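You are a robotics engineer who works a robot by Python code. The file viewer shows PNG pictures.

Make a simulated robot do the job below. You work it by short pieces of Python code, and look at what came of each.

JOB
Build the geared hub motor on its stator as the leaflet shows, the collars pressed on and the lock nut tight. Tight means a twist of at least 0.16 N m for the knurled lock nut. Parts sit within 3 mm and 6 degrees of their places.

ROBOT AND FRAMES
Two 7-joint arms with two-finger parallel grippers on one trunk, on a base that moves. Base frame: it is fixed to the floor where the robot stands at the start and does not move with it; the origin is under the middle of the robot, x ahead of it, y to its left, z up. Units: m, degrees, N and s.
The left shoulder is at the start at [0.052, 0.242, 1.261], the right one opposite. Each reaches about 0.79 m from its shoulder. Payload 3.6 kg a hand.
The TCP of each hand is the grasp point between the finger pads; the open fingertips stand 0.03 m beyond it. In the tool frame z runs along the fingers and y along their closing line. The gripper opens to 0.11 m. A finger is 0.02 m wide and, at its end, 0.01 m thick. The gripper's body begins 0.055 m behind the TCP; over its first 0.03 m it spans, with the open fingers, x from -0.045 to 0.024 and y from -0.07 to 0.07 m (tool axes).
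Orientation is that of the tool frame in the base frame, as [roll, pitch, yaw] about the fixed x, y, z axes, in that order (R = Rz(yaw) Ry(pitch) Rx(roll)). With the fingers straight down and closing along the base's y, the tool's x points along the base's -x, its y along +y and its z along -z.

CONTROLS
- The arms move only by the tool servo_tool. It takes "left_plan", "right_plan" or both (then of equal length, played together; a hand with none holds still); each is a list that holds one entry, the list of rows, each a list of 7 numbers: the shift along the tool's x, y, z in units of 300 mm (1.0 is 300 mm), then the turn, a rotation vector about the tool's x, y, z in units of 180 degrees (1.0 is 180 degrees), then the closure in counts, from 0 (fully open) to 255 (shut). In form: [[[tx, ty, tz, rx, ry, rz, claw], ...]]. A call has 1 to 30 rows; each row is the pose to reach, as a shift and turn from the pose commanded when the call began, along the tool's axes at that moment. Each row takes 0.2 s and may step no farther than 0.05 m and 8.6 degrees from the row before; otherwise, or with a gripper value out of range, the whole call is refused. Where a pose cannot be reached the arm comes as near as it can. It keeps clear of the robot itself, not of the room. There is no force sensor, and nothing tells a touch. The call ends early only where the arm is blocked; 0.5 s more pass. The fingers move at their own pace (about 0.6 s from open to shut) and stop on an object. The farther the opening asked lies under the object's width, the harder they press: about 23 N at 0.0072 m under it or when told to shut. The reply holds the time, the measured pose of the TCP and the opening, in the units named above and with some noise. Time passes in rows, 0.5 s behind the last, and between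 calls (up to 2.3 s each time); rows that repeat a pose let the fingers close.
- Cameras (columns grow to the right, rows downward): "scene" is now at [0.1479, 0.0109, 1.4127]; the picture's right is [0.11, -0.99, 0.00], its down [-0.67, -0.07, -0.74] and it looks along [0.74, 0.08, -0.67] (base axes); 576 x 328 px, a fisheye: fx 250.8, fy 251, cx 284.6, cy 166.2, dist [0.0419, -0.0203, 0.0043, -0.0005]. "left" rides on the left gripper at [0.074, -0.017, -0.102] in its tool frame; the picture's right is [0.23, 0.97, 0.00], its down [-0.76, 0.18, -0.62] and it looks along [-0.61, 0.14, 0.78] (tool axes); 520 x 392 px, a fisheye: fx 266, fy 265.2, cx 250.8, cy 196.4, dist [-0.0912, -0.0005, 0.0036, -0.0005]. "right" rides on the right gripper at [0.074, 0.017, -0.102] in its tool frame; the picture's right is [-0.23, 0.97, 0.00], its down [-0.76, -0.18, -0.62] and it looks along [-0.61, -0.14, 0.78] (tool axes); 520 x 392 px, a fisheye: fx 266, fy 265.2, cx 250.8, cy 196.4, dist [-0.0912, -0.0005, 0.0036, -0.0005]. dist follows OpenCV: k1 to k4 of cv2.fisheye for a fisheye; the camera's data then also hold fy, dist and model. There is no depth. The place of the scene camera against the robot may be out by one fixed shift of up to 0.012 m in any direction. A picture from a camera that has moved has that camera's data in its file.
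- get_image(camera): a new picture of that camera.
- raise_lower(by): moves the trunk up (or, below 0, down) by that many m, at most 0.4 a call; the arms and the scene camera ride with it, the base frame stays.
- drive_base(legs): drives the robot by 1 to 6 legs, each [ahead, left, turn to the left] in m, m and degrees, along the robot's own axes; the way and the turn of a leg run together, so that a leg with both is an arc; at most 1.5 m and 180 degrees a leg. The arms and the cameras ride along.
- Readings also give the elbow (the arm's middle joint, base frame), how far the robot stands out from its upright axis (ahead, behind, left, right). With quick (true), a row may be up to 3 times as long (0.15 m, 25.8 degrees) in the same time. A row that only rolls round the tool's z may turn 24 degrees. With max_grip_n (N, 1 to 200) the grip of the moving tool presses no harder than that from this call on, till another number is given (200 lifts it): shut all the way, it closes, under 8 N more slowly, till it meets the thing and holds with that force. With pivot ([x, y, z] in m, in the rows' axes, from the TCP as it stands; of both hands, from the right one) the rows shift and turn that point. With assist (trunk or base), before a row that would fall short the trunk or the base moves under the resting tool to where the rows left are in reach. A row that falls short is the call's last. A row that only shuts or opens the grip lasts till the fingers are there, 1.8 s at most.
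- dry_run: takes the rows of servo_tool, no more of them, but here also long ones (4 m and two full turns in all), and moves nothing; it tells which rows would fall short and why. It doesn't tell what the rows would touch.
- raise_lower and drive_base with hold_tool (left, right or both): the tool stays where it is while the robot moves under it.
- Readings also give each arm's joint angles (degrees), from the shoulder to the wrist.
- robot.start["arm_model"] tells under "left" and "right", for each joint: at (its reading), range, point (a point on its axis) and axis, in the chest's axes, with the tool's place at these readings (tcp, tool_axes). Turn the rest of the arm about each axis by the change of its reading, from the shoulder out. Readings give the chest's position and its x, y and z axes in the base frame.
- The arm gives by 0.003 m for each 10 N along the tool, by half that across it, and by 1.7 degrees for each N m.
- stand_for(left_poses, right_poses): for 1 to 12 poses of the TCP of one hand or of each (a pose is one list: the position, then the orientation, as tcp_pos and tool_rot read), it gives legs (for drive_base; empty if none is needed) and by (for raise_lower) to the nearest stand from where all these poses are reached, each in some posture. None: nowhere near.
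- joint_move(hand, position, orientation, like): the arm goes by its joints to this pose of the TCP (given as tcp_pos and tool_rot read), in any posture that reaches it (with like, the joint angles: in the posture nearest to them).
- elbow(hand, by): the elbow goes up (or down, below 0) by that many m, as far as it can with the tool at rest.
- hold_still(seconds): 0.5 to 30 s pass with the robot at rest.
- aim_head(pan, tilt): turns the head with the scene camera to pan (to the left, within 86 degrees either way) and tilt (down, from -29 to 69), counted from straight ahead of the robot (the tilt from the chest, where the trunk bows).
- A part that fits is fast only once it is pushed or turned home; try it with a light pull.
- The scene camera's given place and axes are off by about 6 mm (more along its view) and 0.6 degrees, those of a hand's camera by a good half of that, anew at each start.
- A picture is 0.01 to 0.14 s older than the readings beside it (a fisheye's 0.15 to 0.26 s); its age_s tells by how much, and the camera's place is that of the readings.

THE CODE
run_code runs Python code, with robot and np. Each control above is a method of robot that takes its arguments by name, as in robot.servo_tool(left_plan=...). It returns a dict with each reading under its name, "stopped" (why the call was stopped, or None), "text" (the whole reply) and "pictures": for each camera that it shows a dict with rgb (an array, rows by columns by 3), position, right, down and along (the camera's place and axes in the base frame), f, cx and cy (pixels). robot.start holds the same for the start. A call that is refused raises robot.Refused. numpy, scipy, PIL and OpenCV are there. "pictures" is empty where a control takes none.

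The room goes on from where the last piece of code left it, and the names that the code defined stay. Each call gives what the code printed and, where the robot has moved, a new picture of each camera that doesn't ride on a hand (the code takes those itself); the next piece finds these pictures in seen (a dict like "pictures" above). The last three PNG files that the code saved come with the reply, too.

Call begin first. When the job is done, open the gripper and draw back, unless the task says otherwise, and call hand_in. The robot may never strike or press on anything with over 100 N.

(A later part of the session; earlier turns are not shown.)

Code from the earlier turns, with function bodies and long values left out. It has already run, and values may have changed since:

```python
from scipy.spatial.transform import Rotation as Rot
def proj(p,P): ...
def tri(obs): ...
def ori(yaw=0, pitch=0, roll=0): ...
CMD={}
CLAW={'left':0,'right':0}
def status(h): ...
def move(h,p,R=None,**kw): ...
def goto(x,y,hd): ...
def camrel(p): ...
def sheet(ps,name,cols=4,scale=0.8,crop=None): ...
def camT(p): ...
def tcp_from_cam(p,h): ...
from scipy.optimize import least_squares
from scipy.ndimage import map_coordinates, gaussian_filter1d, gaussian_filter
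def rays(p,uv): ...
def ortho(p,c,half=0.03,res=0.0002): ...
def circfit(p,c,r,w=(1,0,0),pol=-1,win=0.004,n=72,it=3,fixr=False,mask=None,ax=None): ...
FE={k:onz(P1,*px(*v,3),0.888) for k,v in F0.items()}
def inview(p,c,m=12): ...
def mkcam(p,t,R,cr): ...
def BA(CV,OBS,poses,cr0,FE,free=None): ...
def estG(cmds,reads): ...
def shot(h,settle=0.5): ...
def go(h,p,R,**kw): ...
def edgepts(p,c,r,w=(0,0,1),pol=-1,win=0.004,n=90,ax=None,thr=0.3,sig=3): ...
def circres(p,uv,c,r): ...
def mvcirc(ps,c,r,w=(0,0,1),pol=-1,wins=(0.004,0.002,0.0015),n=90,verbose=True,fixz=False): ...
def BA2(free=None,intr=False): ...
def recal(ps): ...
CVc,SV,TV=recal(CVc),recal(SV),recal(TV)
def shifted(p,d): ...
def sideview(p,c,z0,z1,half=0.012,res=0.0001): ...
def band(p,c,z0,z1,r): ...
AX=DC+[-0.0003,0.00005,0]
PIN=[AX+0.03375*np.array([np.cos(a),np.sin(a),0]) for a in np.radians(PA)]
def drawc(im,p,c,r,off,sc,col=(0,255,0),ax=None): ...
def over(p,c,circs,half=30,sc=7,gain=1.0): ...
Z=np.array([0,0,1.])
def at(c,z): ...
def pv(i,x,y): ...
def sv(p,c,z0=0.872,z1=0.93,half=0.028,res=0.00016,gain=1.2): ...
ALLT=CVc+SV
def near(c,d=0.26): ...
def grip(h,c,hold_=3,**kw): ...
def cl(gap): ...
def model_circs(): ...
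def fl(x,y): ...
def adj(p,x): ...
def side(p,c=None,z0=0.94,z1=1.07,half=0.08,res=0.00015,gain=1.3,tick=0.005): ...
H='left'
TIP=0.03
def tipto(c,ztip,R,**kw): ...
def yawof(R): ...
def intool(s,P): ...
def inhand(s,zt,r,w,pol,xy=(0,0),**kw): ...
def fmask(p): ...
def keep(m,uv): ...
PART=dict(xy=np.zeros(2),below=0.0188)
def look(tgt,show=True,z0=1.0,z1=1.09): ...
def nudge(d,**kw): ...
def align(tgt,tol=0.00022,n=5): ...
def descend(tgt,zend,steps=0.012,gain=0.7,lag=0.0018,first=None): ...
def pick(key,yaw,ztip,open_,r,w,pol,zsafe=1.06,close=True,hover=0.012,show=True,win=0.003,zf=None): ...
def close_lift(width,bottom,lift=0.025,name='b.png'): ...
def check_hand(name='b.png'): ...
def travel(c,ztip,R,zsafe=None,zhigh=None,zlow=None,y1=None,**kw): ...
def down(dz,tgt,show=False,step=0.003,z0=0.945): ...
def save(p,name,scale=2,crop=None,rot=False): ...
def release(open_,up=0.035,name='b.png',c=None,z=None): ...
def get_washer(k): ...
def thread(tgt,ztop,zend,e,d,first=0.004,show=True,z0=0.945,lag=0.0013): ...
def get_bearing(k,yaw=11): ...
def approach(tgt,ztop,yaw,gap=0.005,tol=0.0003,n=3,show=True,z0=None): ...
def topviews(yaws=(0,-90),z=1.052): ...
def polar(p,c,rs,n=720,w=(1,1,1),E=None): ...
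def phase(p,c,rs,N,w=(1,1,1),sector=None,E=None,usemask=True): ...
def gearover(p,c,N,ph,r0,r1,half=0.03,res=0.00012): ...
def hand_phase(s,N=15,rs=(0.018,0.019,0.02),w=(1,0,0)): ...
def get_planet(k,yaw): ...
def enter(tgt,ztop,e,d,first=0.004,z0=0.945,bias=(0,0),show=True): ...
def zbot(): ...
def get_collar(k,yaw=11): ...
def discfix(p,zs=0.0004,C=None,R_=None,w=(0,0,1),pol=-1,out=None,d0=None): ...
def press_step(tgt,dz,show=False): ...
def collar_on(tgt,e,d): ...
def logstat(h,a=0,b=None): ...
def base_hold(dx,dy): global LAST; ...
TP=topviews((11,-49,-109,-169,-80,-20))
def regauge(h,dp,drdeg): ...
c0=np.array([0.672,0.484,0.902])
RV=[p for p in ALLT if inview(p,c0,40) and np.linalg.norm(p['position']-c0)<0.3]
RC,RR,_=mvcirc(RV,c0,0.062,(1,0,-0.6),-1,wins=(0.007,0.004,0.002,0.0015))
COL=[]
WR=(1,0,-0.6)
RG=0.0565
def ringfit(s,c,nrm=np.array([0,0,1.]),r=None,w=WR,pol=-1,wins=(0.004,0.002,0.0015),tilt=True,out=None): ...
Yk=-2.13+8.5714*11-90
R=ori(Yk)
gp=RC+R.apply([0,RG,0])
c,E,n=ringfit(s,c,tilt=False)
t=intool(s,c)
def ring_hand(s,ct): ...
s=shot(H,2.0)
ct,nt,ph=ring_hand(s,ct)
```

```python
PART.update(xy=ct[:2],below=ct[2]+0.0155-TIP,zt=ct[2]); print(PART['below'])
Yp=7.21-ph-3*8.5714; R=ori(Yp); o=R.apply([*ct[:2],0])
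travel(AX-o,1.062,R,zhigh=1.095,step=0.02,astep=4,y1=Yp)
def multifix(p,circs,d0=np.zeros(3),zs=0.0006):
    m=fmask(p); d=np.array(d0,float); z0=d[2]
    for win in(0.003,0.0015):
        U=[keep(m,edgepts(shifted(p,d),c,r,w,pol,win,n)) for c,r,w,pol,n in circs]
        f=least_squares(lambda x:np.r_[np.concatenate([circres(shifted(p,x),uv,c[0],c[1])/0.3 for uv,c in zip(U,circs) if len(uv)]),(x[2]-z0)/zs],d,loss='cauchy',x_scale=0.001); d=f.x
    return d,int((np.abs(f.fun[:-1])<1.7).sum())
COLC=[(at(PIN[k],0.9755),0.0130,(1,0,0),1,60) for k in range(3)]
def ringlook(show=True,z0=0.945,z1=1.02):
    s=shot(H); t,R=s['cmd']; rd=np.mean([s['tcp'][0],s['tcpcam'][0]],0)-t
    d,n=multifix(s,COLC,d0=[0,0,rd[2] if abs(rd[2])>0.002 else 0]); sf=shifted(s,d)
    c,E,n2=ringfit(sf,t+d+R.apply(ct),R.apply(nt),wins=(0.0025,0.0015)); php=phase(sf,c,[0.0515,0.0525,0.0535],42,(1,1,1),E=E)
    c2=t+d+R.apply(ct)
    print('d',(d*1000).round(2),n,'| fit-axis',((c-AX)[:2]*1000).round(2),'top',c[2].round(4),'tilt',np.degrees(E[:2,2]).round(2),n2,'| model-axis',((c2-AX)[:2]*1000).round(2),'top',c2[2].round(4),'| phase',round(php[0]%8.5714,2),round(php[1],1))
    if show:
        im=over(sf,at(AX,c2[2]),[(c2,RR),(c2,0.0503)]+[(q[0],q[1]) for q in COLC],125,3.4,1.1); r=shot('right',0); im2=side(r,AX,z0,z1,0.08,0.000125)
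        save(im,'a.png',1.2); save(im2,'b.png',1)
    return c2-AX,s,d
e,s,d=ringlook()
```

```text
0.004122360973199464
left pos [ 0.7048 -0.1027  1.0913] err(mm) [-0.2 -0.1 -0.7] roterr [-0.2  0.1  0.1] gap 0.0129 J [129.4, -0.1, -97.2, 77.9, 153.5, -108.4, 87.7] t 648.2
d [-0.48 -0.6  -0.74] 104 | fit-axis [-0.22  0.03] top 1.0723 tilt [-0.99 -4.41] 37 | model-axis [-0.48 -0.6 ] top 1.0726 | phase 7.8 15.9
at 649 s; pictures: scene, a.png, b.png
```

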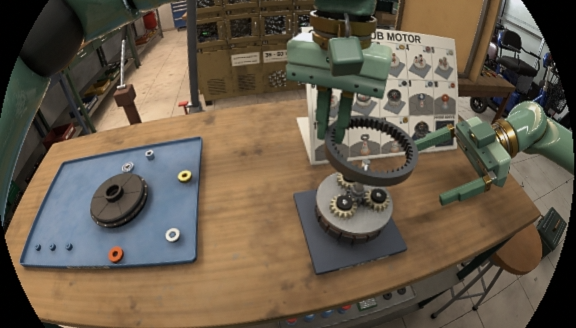

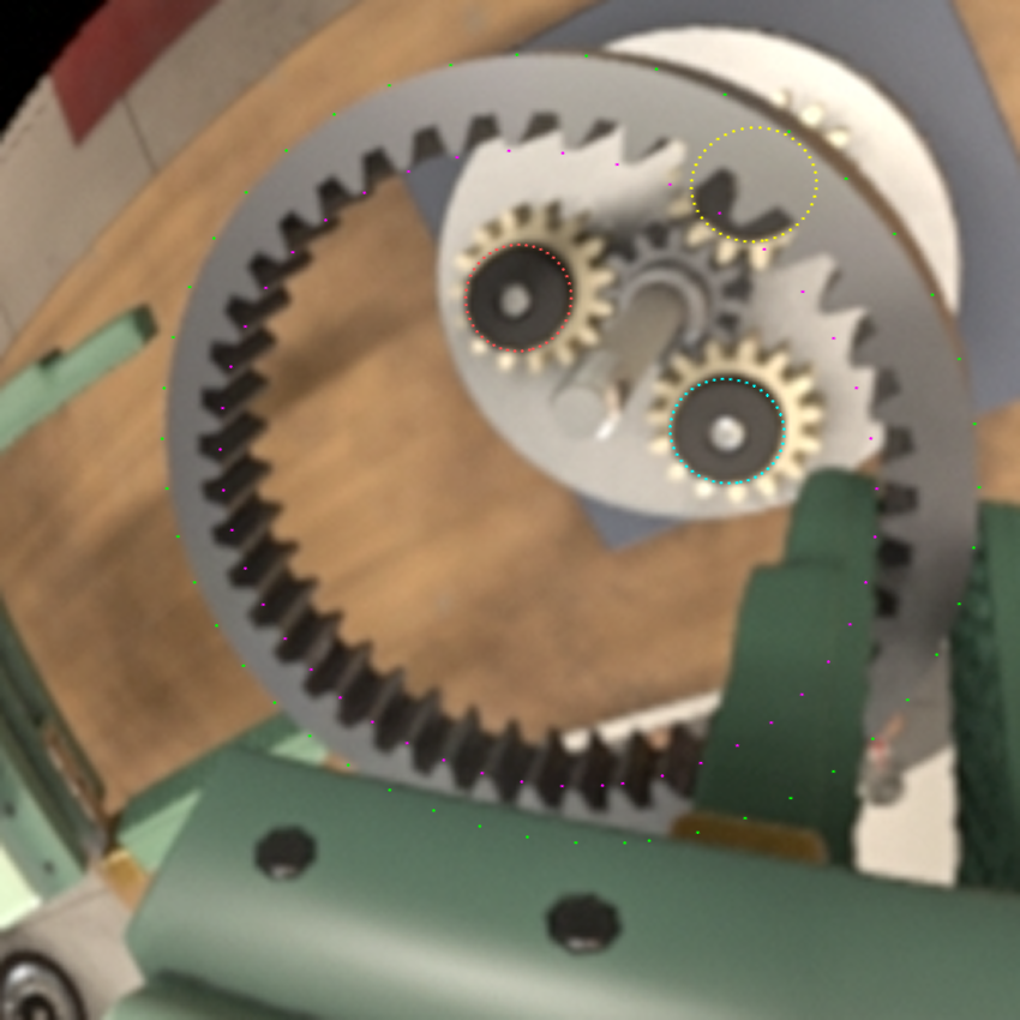

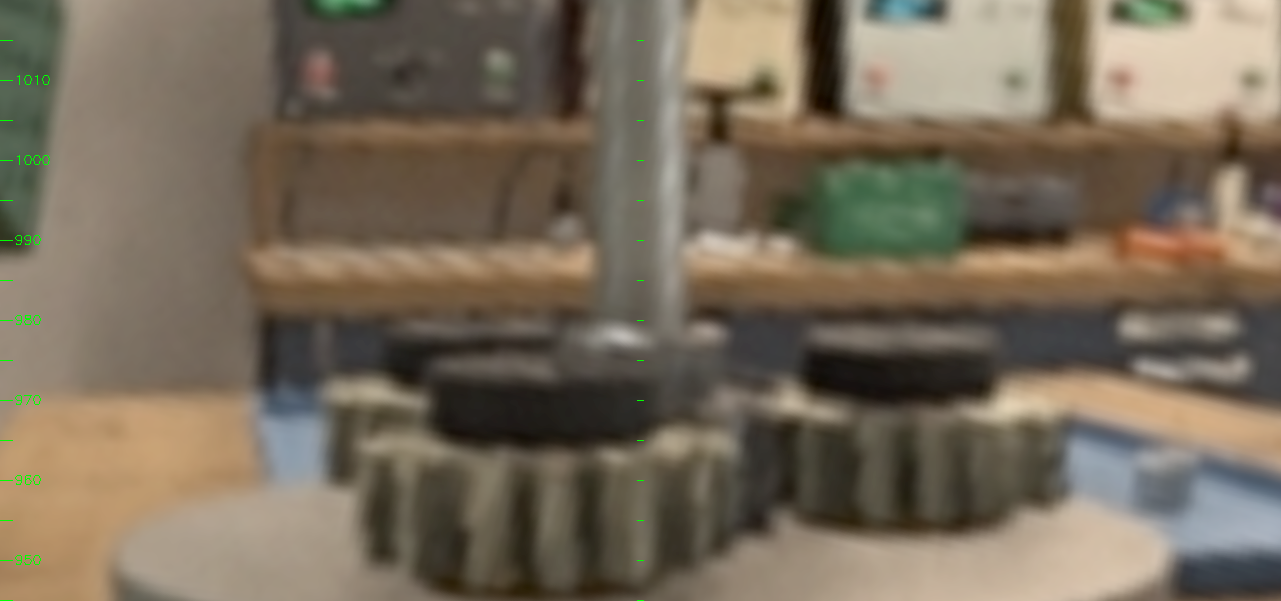

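```python
def ringpose(top,yaw,roll,dxy=(0,0)):
    R=ori(yaw,0,roll); return at(AX+np.r_[dxy,0],top)-R.apply(ct),R
ROLL=-0.9
move(H,*ringpose(1.0,Yp,ROLL),step=0.012)
def ringlook(show=True,z0=0.945,z1=1.02):
    s=shot(H); t,R=s['cmd']; rd=np.mean([s['tcp'][0],s['tcpcam'][0]],0)-t
    d,n=multifix(s,COLC,d0=[0,0,rd[2] if abs(rd[2])>0.002 else 0]); sf=shifted(s,d)
    c,E,n2=ringfit(sf,t+d+R.apply(ct),R.apply(nt),w=(-1,0,1),pol=-1,wins=(0.0025,0.0015)); c2=t+d+R.apply(ct)
    php=phase(sf,c2,[0.0515,0.0525,0.0535],42,(1,1,1),sector=(-60,70))
    print('d',(d*1000).round(2),n,'| fit-axis',((c-AX)[:2]*1000).round(2),'top',c[2].round(4),'tilt',np.degrees(E[:2,2]).round(2),n2,'| model-axis',((c2-AX)[:2]*1000).round(2),'top',c2[2].round(4),'| phase',round(php[0]%8.5714,2),round(php[1],1))
    if show:
        im=over(sf,at(AX,c2[2]),[(c2,RR),(c2,0.0503)]+[(q[0],q[1]) for q in COLC],125,4.4,1.1); r=shot('right',0); im2=side(r,AX,z0,z1,0.08,0.000125)
        save(im,'a.png',1); save(im2,'b.png',1)
    return c2-AX,s,d
e,s,d=ringlook()
```

```text
left pos [ 0.7051 -0.1021  1.0152] err(mm) [-0.   0.2 -2.5] roterr [ 0.2  0.1 -0. ] gap 0.0129 J [120.4, 1.1, -98.6, 83.8, 141.5, -100.8, 88.2] t 650.5
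d [-0.52 -0.74 -2.8 ] 108 | fit-axis [-0.66 -0.93] top 0.9972 tilt [-0.59 -0.03] 86 | model-axis [-0.52 -0.74] top 0.9972 | phase 7.1 49.4
at 651 s; pictures: scene, a.png, b.png
```

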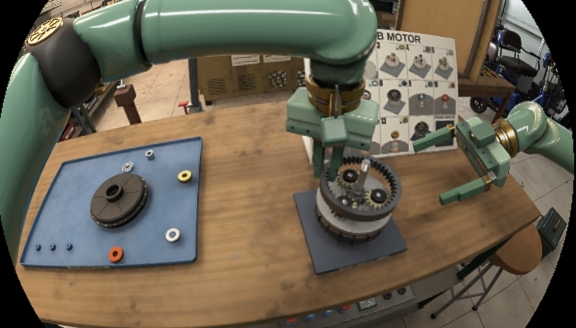

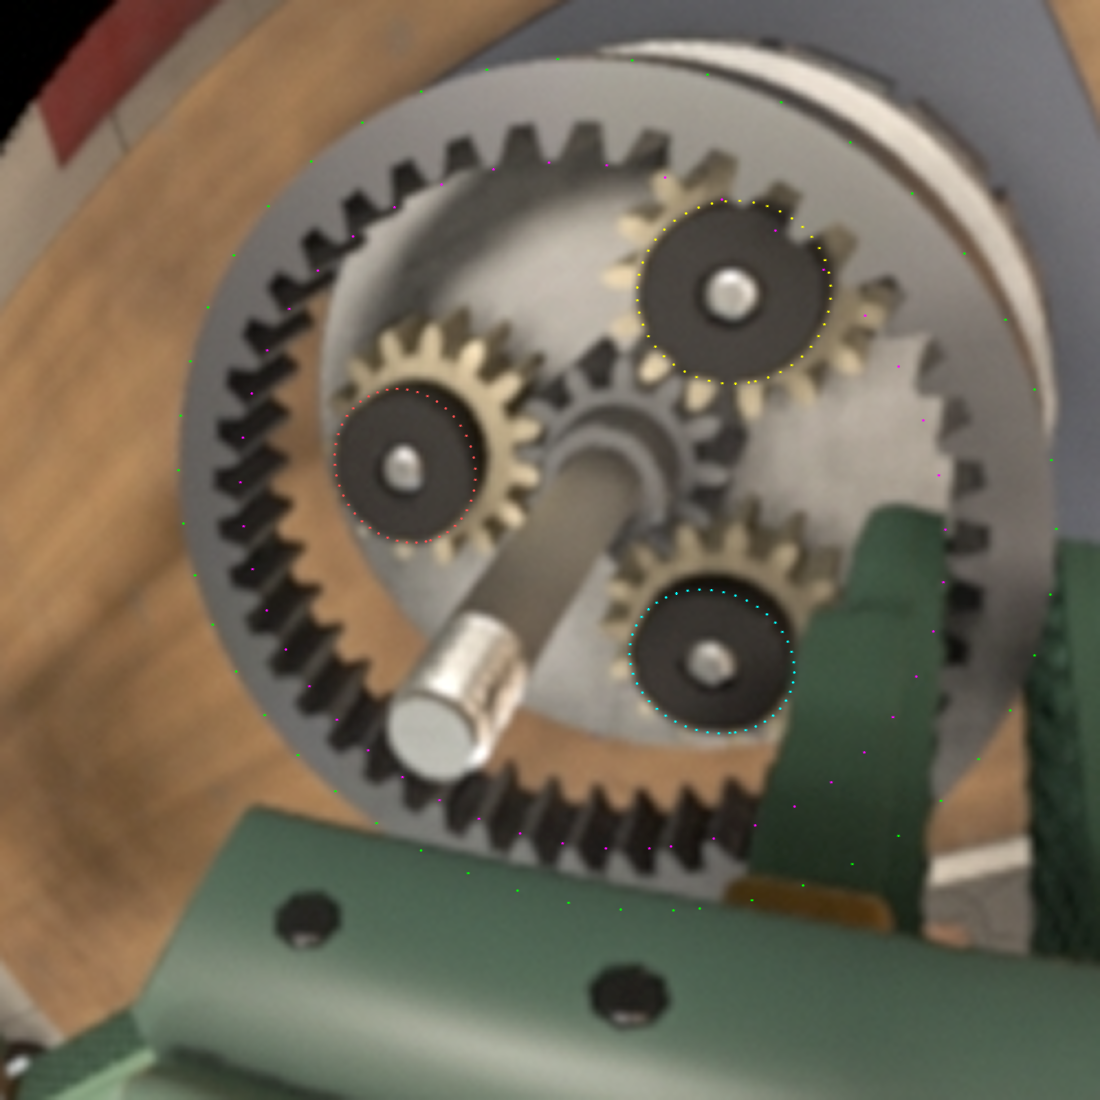

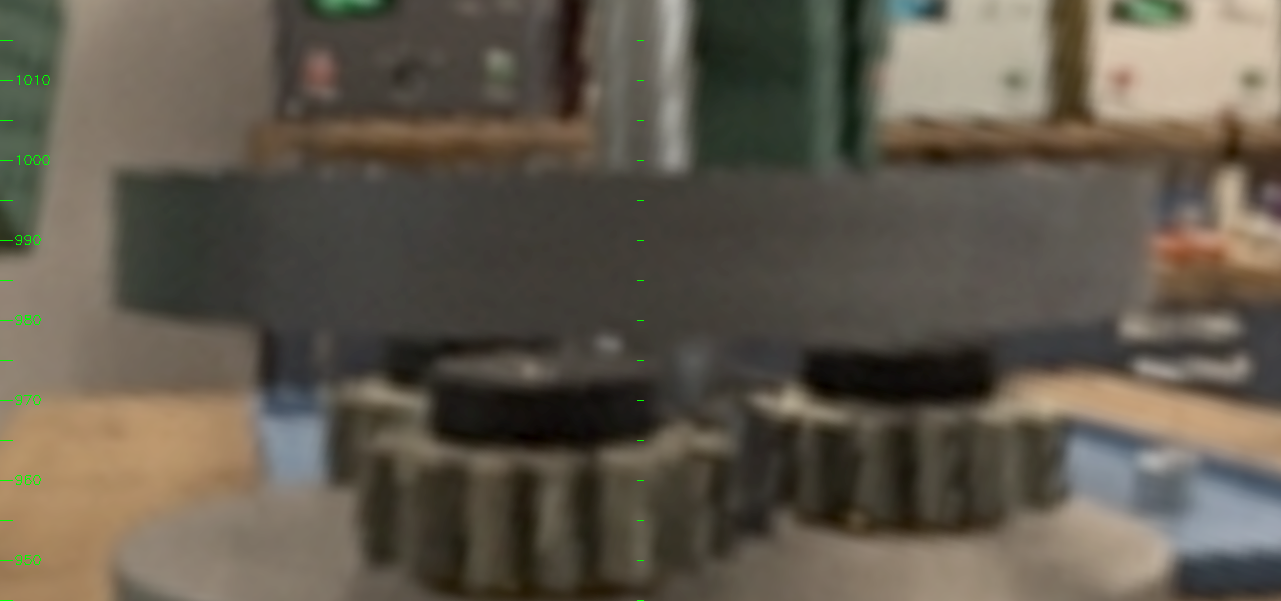

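```python
def halfpts(p,c,r,w,pol,win,n,far):
    uv=edgepts(p,c,r,w,pol,win,n)
    if len(uv)==0: return uv
    dd=rays(p,uv); o=p['position']; Q=o+dd*((c[2]-o[2])/dd[:,2])[:,None]; e=Q[:,:2]-c[:2]; e/=np.linalg.norm(e,axis=1)[:,None]
    v=c[:2]-o[:2]; v/=np.linalg.norm(v); k=e@v
    return uv[k>0.05] if far else uv[k<-0.05]
def colfix(p,d0=np.zeros(3),zs=0.0008,r=0.0126,disc=False):
    m=fmask(p); d=np.array(d0,float); z0=d[2]
    cs=[(at(PIN[k],z),far) for k in range(3) for z,far in((0.9757,True),(0.9697,False))]
    for win in(0.003,0.0015):
        U=[keep(m,halfpts(shifted(p,d),c,r,(1,0,0),1,win,72,far)) for c,far in cs]
        f=least_squares(lambda x:np.r_[np.concatenate([circres(shifted(p,x[:3]),uv,c[0],r+x[3])/0.3 for uv,c in zip(U,cs) if len(uv)]),(x[2]-z0)/zs,x[3]/0.0003],np.r_[d,0],loss='cauchy',x_scale=0.001); d=f.x[:3]
    return d,int((np.abs(f.fun[:-2])<1.7).sum()),f.x[3]
print([ (np.round(colfix(p)[0]*1000,1).tolist(),round(colfix(p)[2]*1000,2)) for p in TP]); print(colfix(s,[0,0,-0.0015]))
def multifix(p,circs,d0=np.zeros(3),zs=0.0006): return colfix(p,[0,0,d0[2] if abs(d0[2])>0.003 else -0.001])[:2]
dxy=np.array([0.0009,0.0006])
move(H,*ringpose(0.9893,Yp,ROLL,dxy),step=0.003)
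e,s,d=ringlook()
```

```text
[([0.0, -0.0, -1.5], np.float64(0.11)), ([-0.0, -0.1, -1.1], np.float64(0.13)), ([-0.1, 0.1, -1.4], np.float64(0.12)), ([-0.2, -0.1, -1.8], np.float64(0.12)), ([0.0, -0.1, -1.5], np.float64(0.16)), ([-0.0, -0.1, -1.4], np.float64(0.1))]
(array([-0.0006, -0.0006, -0.0027]), 179, np.float64(0.0001896261387520163))
left pos [ 0.7059 -0.1021  1.0061] err(mm) [-0.1 -0.4 -0.9] roterr [ 0.2  0.1 -0. ] gap 0.0129 J [119.3, 1.3, -99.1, 84.3, 139.9, -99.7, 88.1] t 652.2
d [-1.1  -0.3  -2.56] 183 | fit-axis [-0.93 -0.  ] top 0.9871 tilt [-1.38 -0.63] 77 | model-axis [-0.2  0.3] top 0.9867 | phase 7.21 42.9
at 653 s; pictures: scene, a.png, b.png
```

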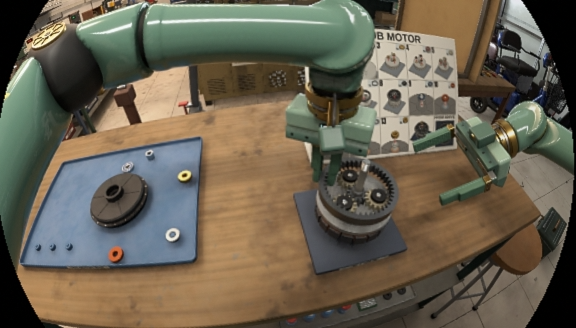

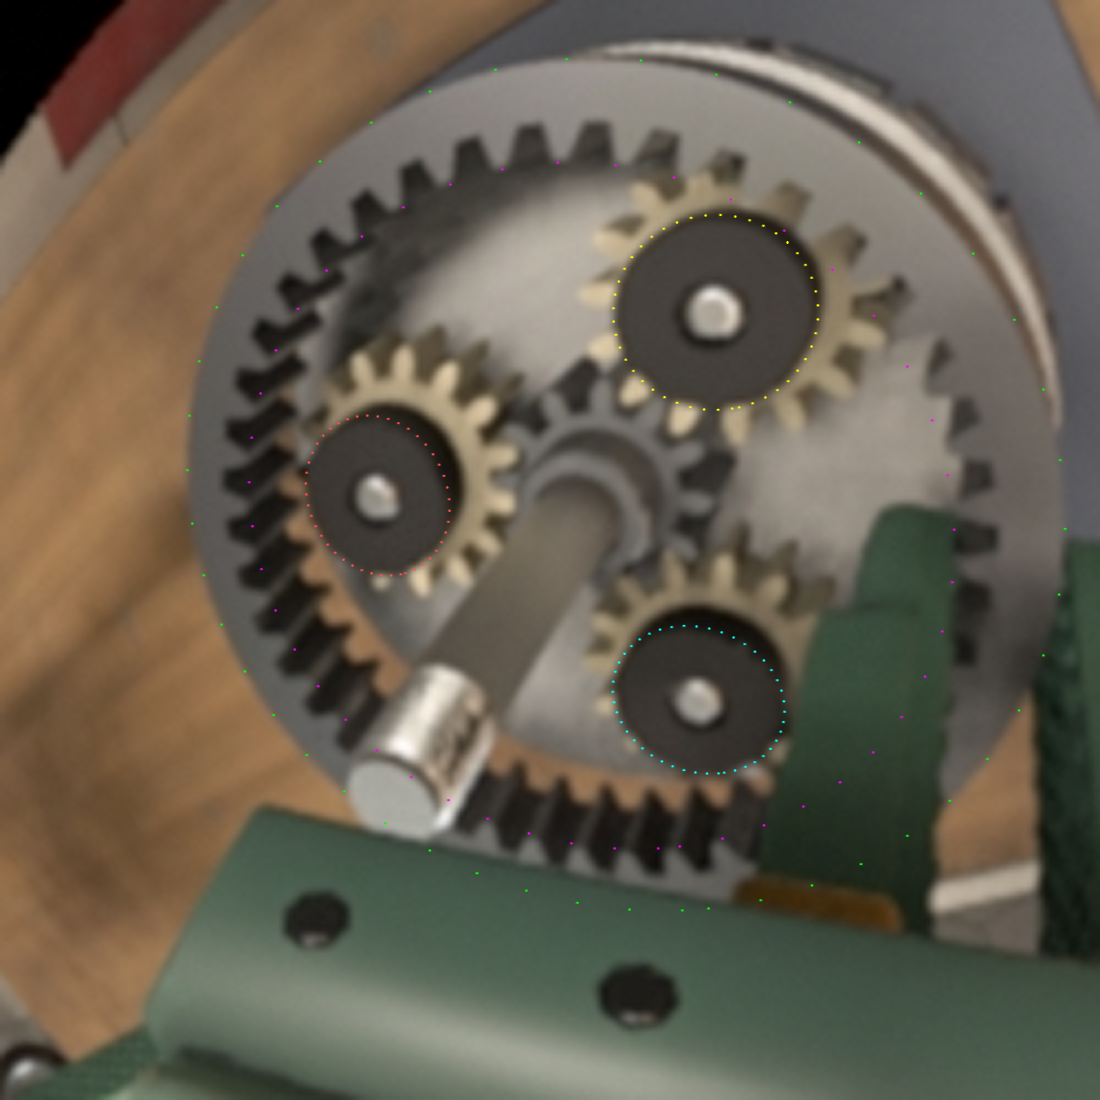

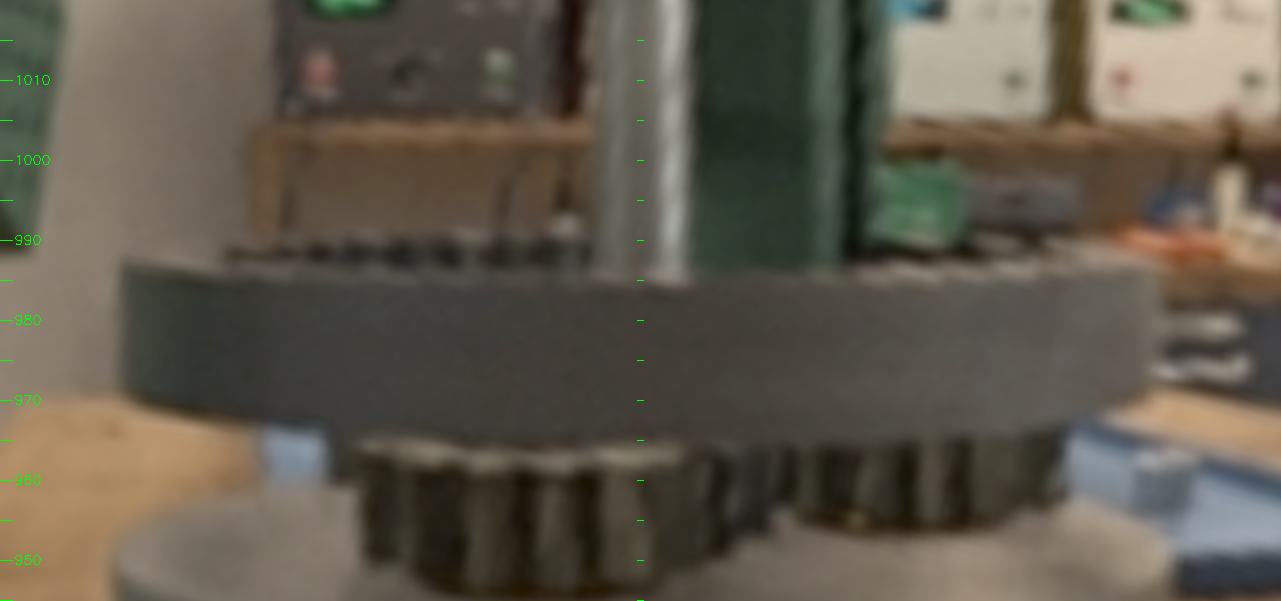

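```python
nudge([0,-0.0001,-0.005],step=0.001); e,s,d=ringlook(); print(status(H))
```

```text
d [-0.76 -0.23 -2.16] 165 | fit-axis [-1.52 -0.15] top 0.9831 tilt [-2.44 -1.38] 67 | model-axis [0.14 0.27] top 0.9821 | phase 7.07 37.6
left pos [ 0.7062 -0.1027  1.0022] err(mm) [ 0.2 -0.9  0.2] roterr [ 0.1  0.2 -0. ] gap 0.0129 J [118.8, 1.3, -99.3, 84.4, 139.2, -99.3, 88.0] t 654.6
at 655 s; pictures: scene, a.png, b.png
```

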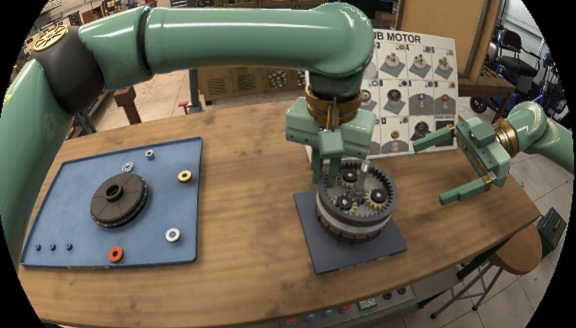

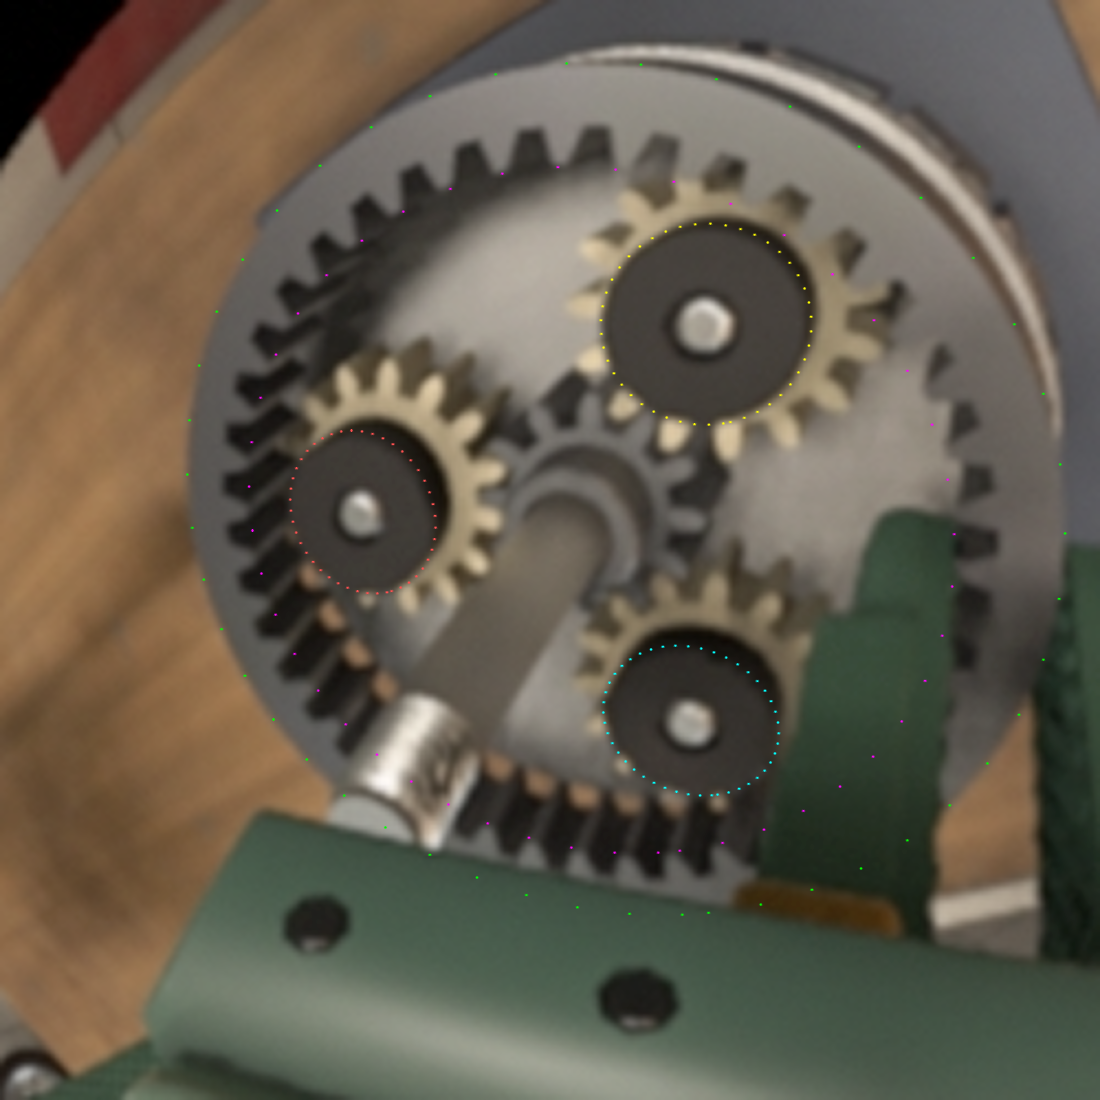

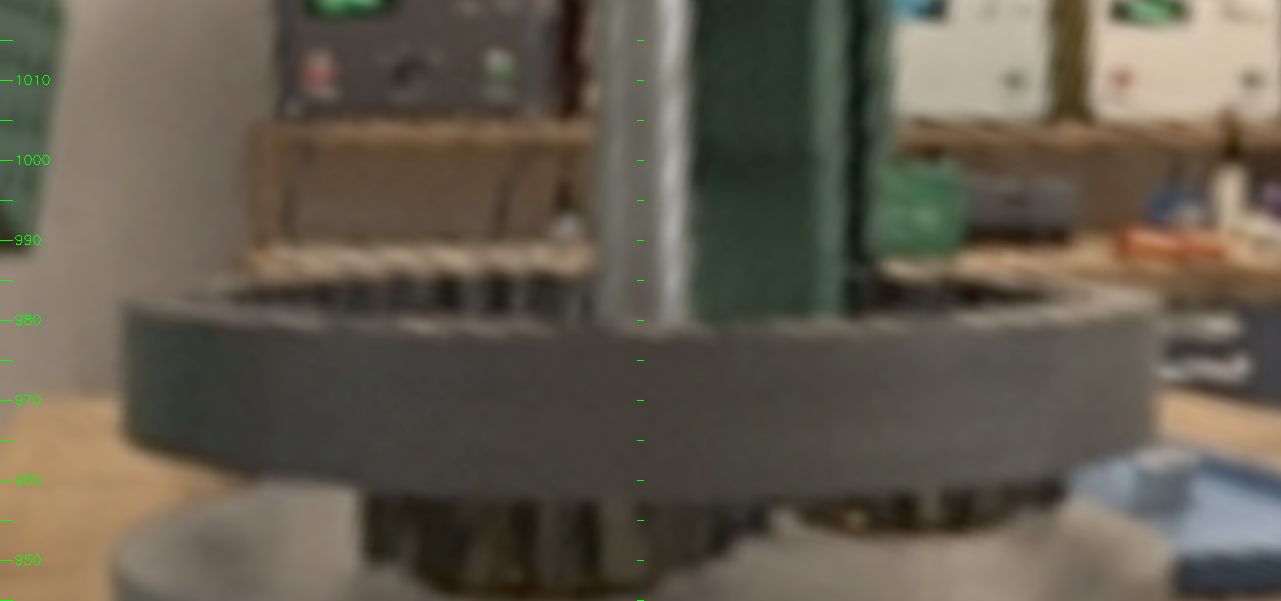

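```python
nudge([0,0,-0.007],step=0.002); e,s,d=ringlook(False)
if d[2]<-0.0005: nudge([0,0,-0.005],step=0.0015); e,s,d=ringlook()
print(CMD[H][0][2]-TIP)
```

```text
d [-1.15 -0.38 -1.98] 150 | fit-axis [-2.51 -0.23] top 0.9769 tilt [-2.73 -1.9 ] 60 | model-axis [-0.25  0.12] top 0.9753 | phase 7.04 40.3
d [-0.86 -0.52 -1.61] 152 | fit-axis [-2.99 -0.33] top 0.973 tilt [-2.79 -2.5 ] 61 | model-axis [ 0.04 -0.02] top 0.9707 | phase 7.09 30.9
0.9600345993355319
at 658 s; pictures: scene, a.png, b.png
```

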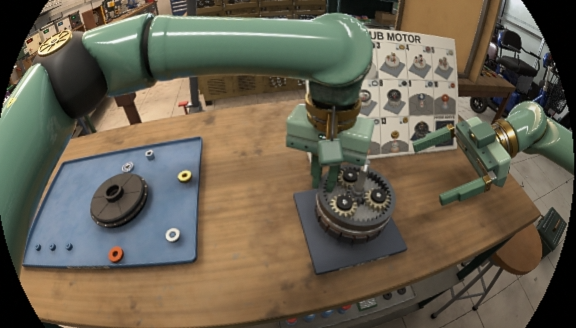

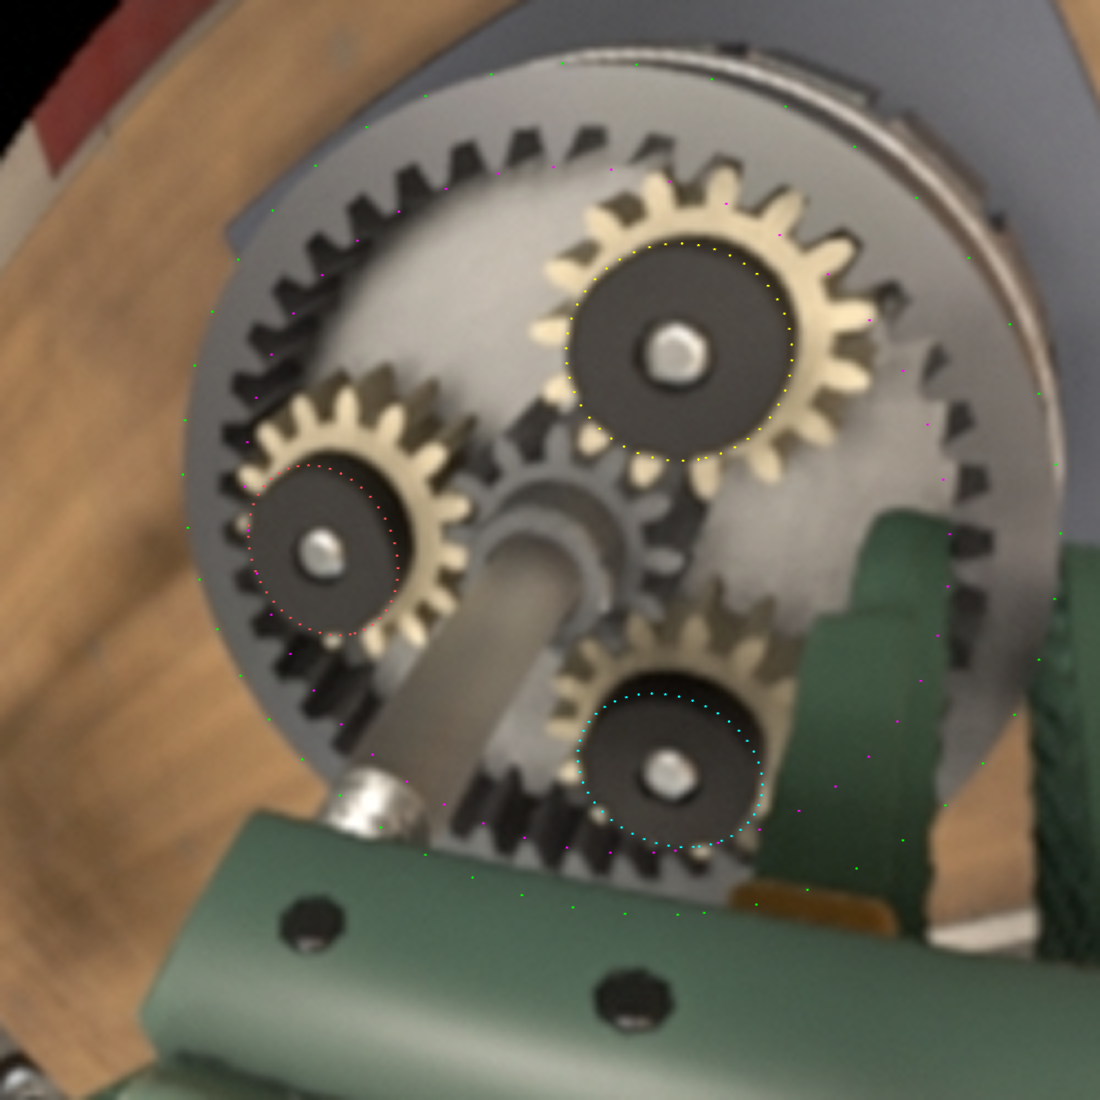

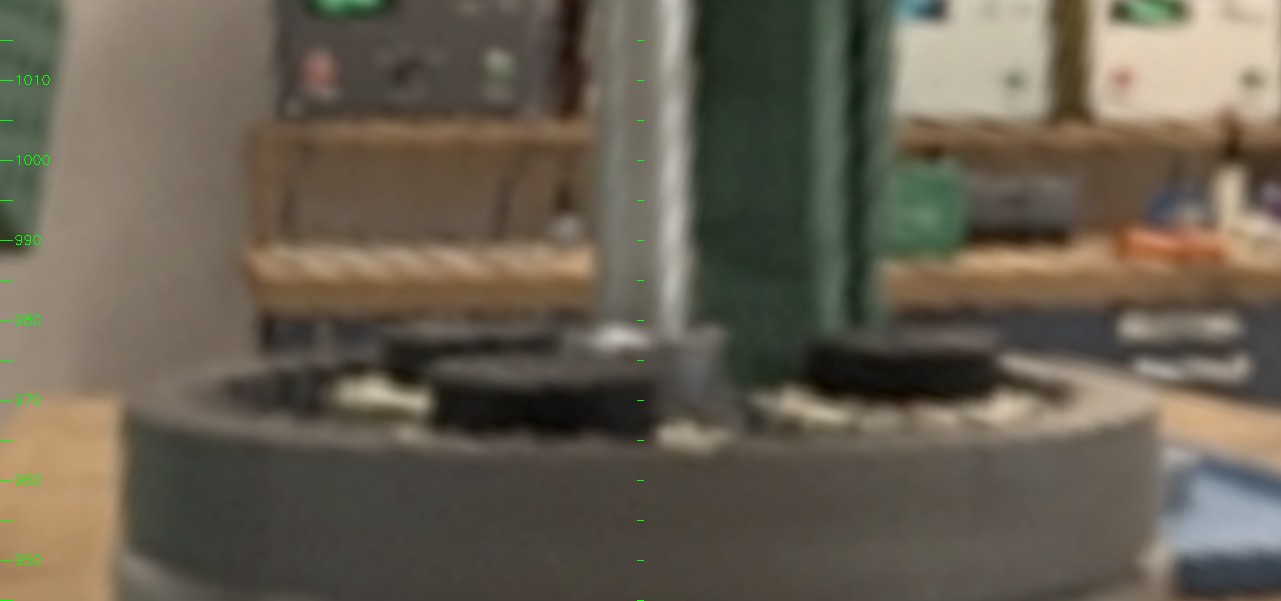

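```python
nudge([0,0,-0.001]); grip(H,cl(0.0195),3); nudge([0,0,0.016],step=0.004); nudge([0,0,0.08],step=0.02); PART['below']=0
p,R=CMD[H]; move(H,p,ori(Yp),verbose=False)
s=shot(H); r=shot('right',0); save(side(r,AX,0.93,1.0,0.08,0.000125),'b.png',1)
d,n,_=colfix(s); sf=shifted(s,d); save(ortho(sf,at(AX,0.970),0.07,0.00015),'a.png',1)
cv=[p for p in ALLT if inview(p,FE['cover'],40) and np.linalg.norm(p['position']-FE['cover'])<0.3]; print(len(cv))
```

```text
left pos [ 0.7072 -0.1041  0.9888] err(mm) [ 1.2 -2.3 -0.2] roterr [ 0.2  0.1 -0. ] gap 0.0197 J [117.4, 1.1, -99.9, 84.7, 137.4, -98.1, 87.9] t 659.5
17
at 663 s; pictures: scene, b.png, a.png
```

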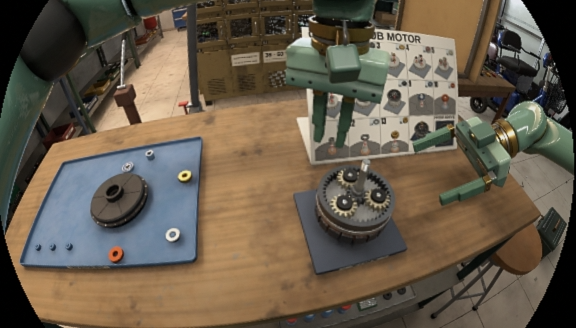

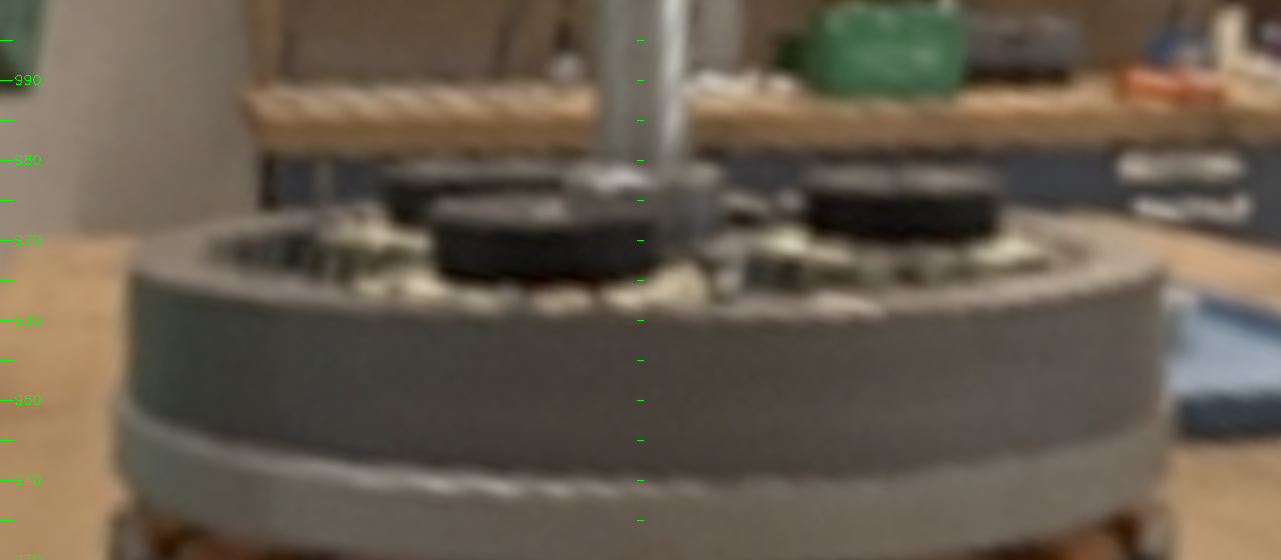

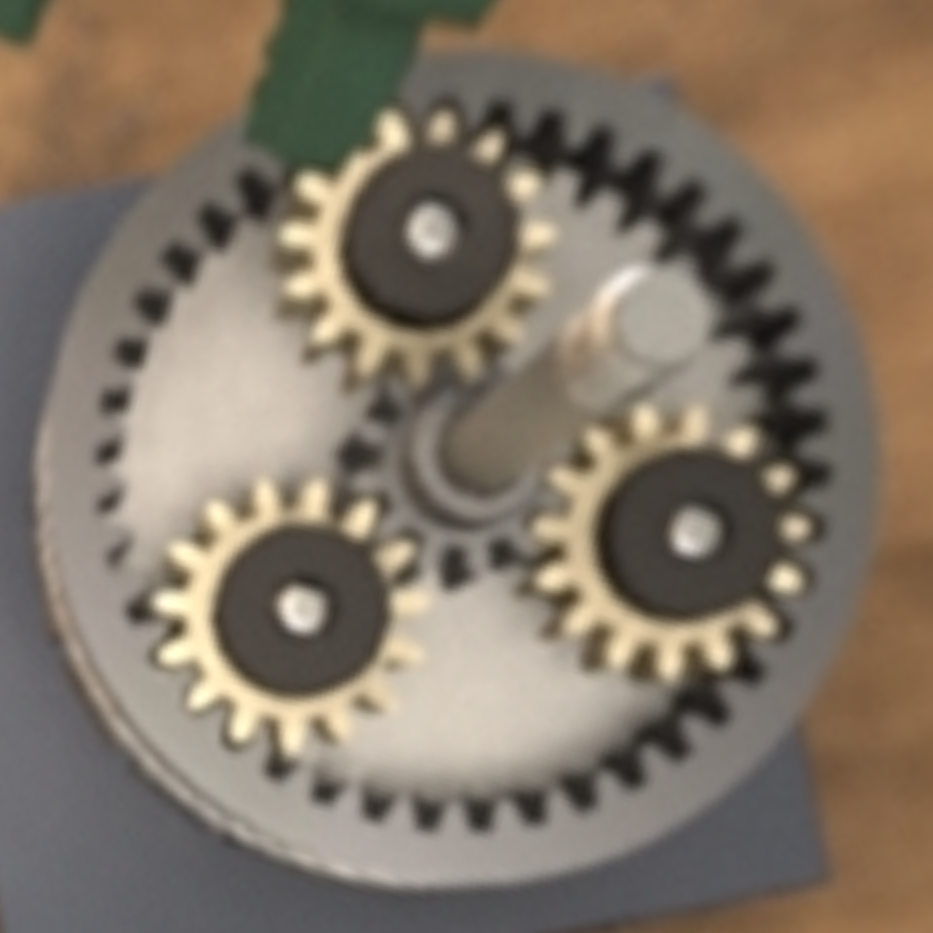

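```python
CLAW[H]=cl(0.075); c=FE['cover'].copy(); KV=[]
travel(c,0.945,ori(11),verbose=False); KV.append(shot(H))
for p,R in[(at(c,0.985)+[0.06,0,0],ori(11,0)),(at(c,0.985),ori(-60,0)),(at(c,0.985)+[0,-0.06,0],ori(-80,0)),(at(c,0.985)+[0,0.06,0],ori(-80,25)),(at(c,0.985)+[-0.06,0,0],ori(10,25))]:
    if go(H,p,R,verbose=False): KV.append(shot(H))
sheet([over(p,c,[],100,3,1.8) for p in KV],'a.png',3,1)
```

```text
at 678 s; pictures: scene, a.png
```

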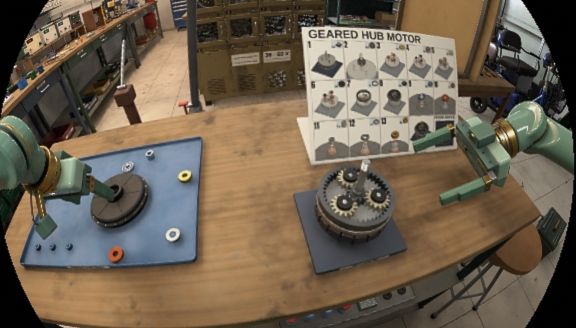

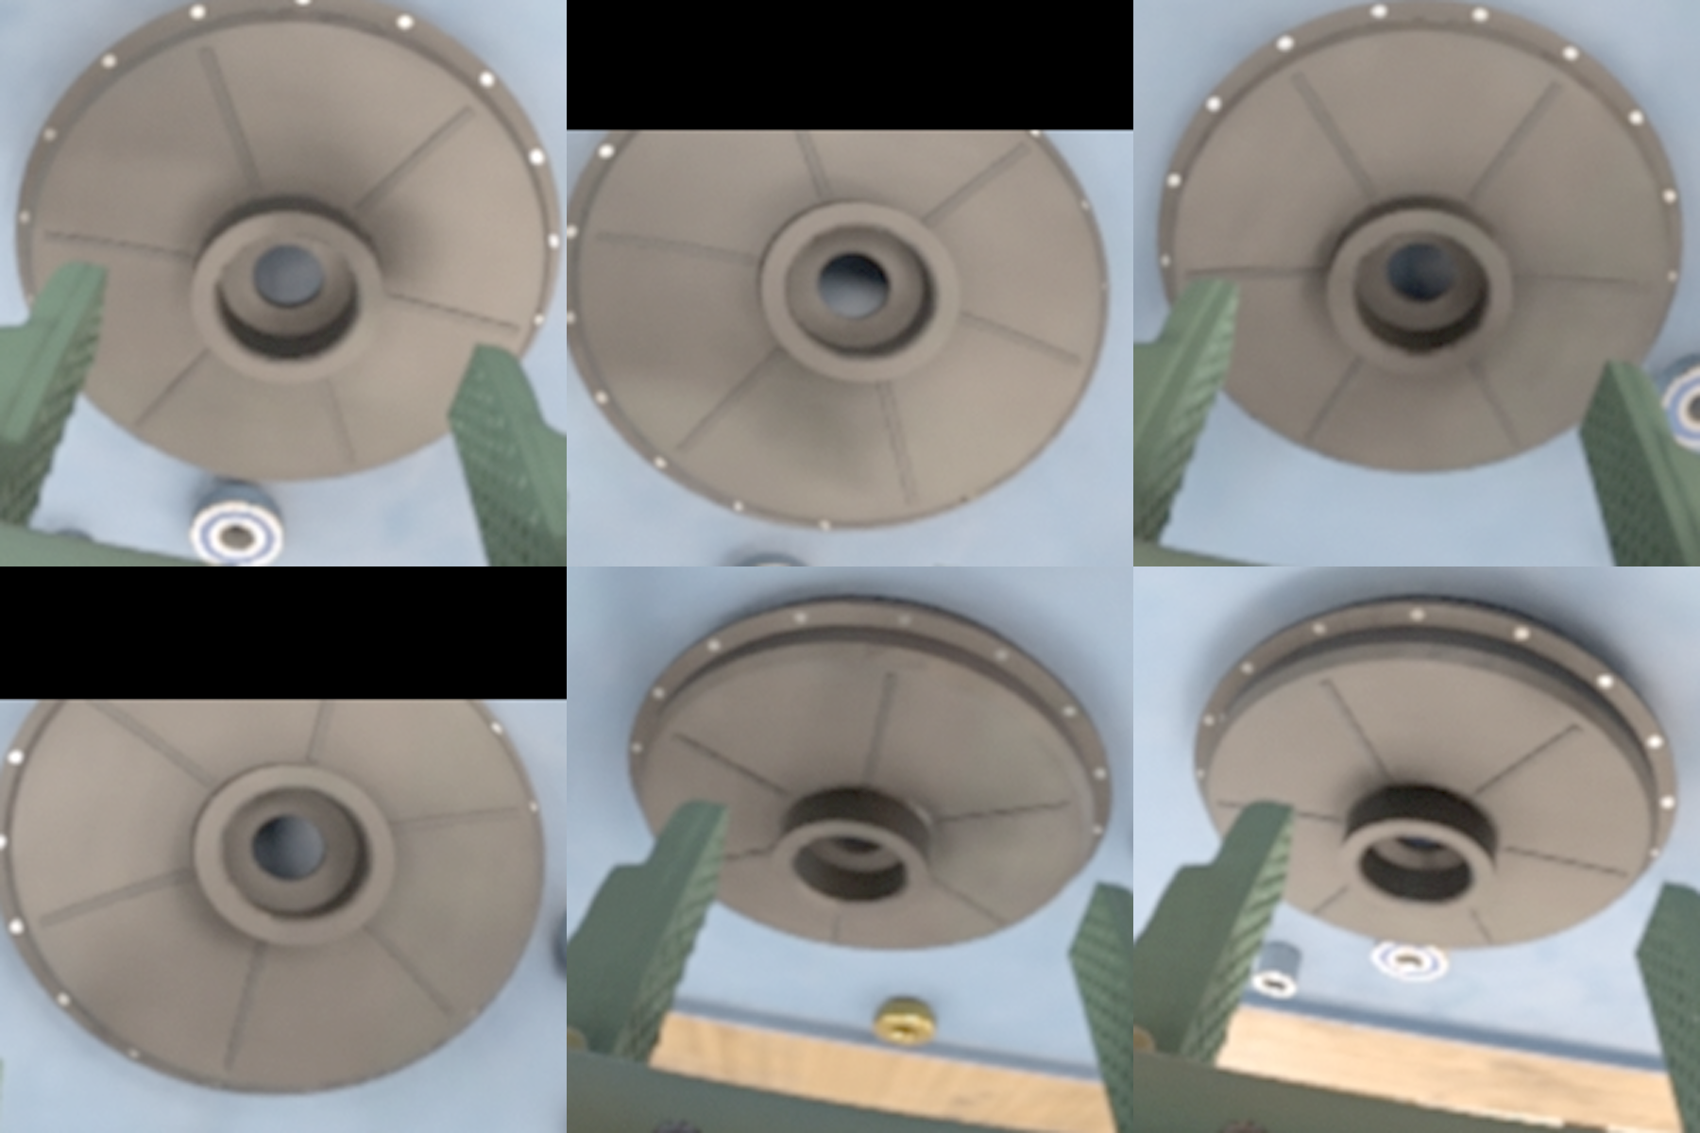

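```python
def kv(i,x,y):
    u,v=np.round(proj(KV[i],c)).astype(int); sc=1700/1800*3
    return KV[i],u-100+(x-566.67*(i%3))/sc-0.5,v-100+(y-566.67*(i//3))/sc-0.5
top,e=tri([kv(0,288,296),kv(1,861,291),kv(2,1421,292),kv(3,296,853),kv(4,849,869),kv(5,1417,866)]); print(top,e)
hole,e=tri([kv(0,289,276),kv(1,854,285),kv(2,1421,272),kv(3,288,847)]); print(hole,e)
ch,rh,_=mvcirc(KV[:4],hole,0.0085,(1,0,-0.8),1,wins=(0.002,0.0015),n=48)
ct_,rt,_=mvcirc(KV,at(ch,top[2]),0.0165,(1,1,1),1,wins=(0.002,0.0015),n=48)
cf,rf,_=mvcirc(KV,at(ch,0.90),0.073,(1,0,-0.8),-1,wins=(0.008,0.004,0.002),n=90)
def cs(c0): return [(at(c0,ct_[2]),rt),(at(c0,ct_[2]),0.0225),(at(c0,ch[2]),rh),(at(c0,ct_[2]-0.012),0.0225),(at(c0,cf[2]),rf),(at(c0,0.884),0.067)]
sheet([over(p,ch,cs(ch),100,4,1.8) for p in (KV[0],KV[5])],'a.png',2,1)
save(np.hstack([side(SV[2],ch,0.87,0.94,0.09,0.0002,1.8),side(SV[12],ch,0.87,0.94,0.09,0.0002,1.8)]),'b.png',1)
def spoke(p,c): 
    a,v,m=polar(p,c,np.arange(0.03,0.056,0.002)); v=np.nanmean(v,0); v=v-gaussian_filter1d(v,12,mode='wrap'); f=np.nan_to_num(v).reshape(6,120); return np.median(f,0).argmin()*0.5
print([spoke(p,at(ch,ct_[2]-0.012)) for p in KV])
```

```text
[0.7219 0.3253 0.9237] [[0.2, 0.6], [-0.8, -0.3], [-0.3, 0.4], [-1.7, -0.1], [0.6, -1.0], [0.2, 1.0]]
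[0.7222 0.3257 0.9108] [[0.3, 0.3], [-0.6, 0.1], [0.4, 0.3], [-0.9, -0.5]]
c [0.7223 0.3256 0.9113] r 0.00877 med px 0.53 views 4
c [0.7222 0.3255 0.9249] r 0.01652 med px 0.51 views 6
c [0.7221 0.3255 0.9003] r 0.07359 med px 0.62 views 6
[np.float64(42.0), np.float64(40.5), np.float64(39.5), np.float64(41.0), np.float64(41.5), np.float64(43.5)]
at 678 s; pictures: a.png, b.png
```

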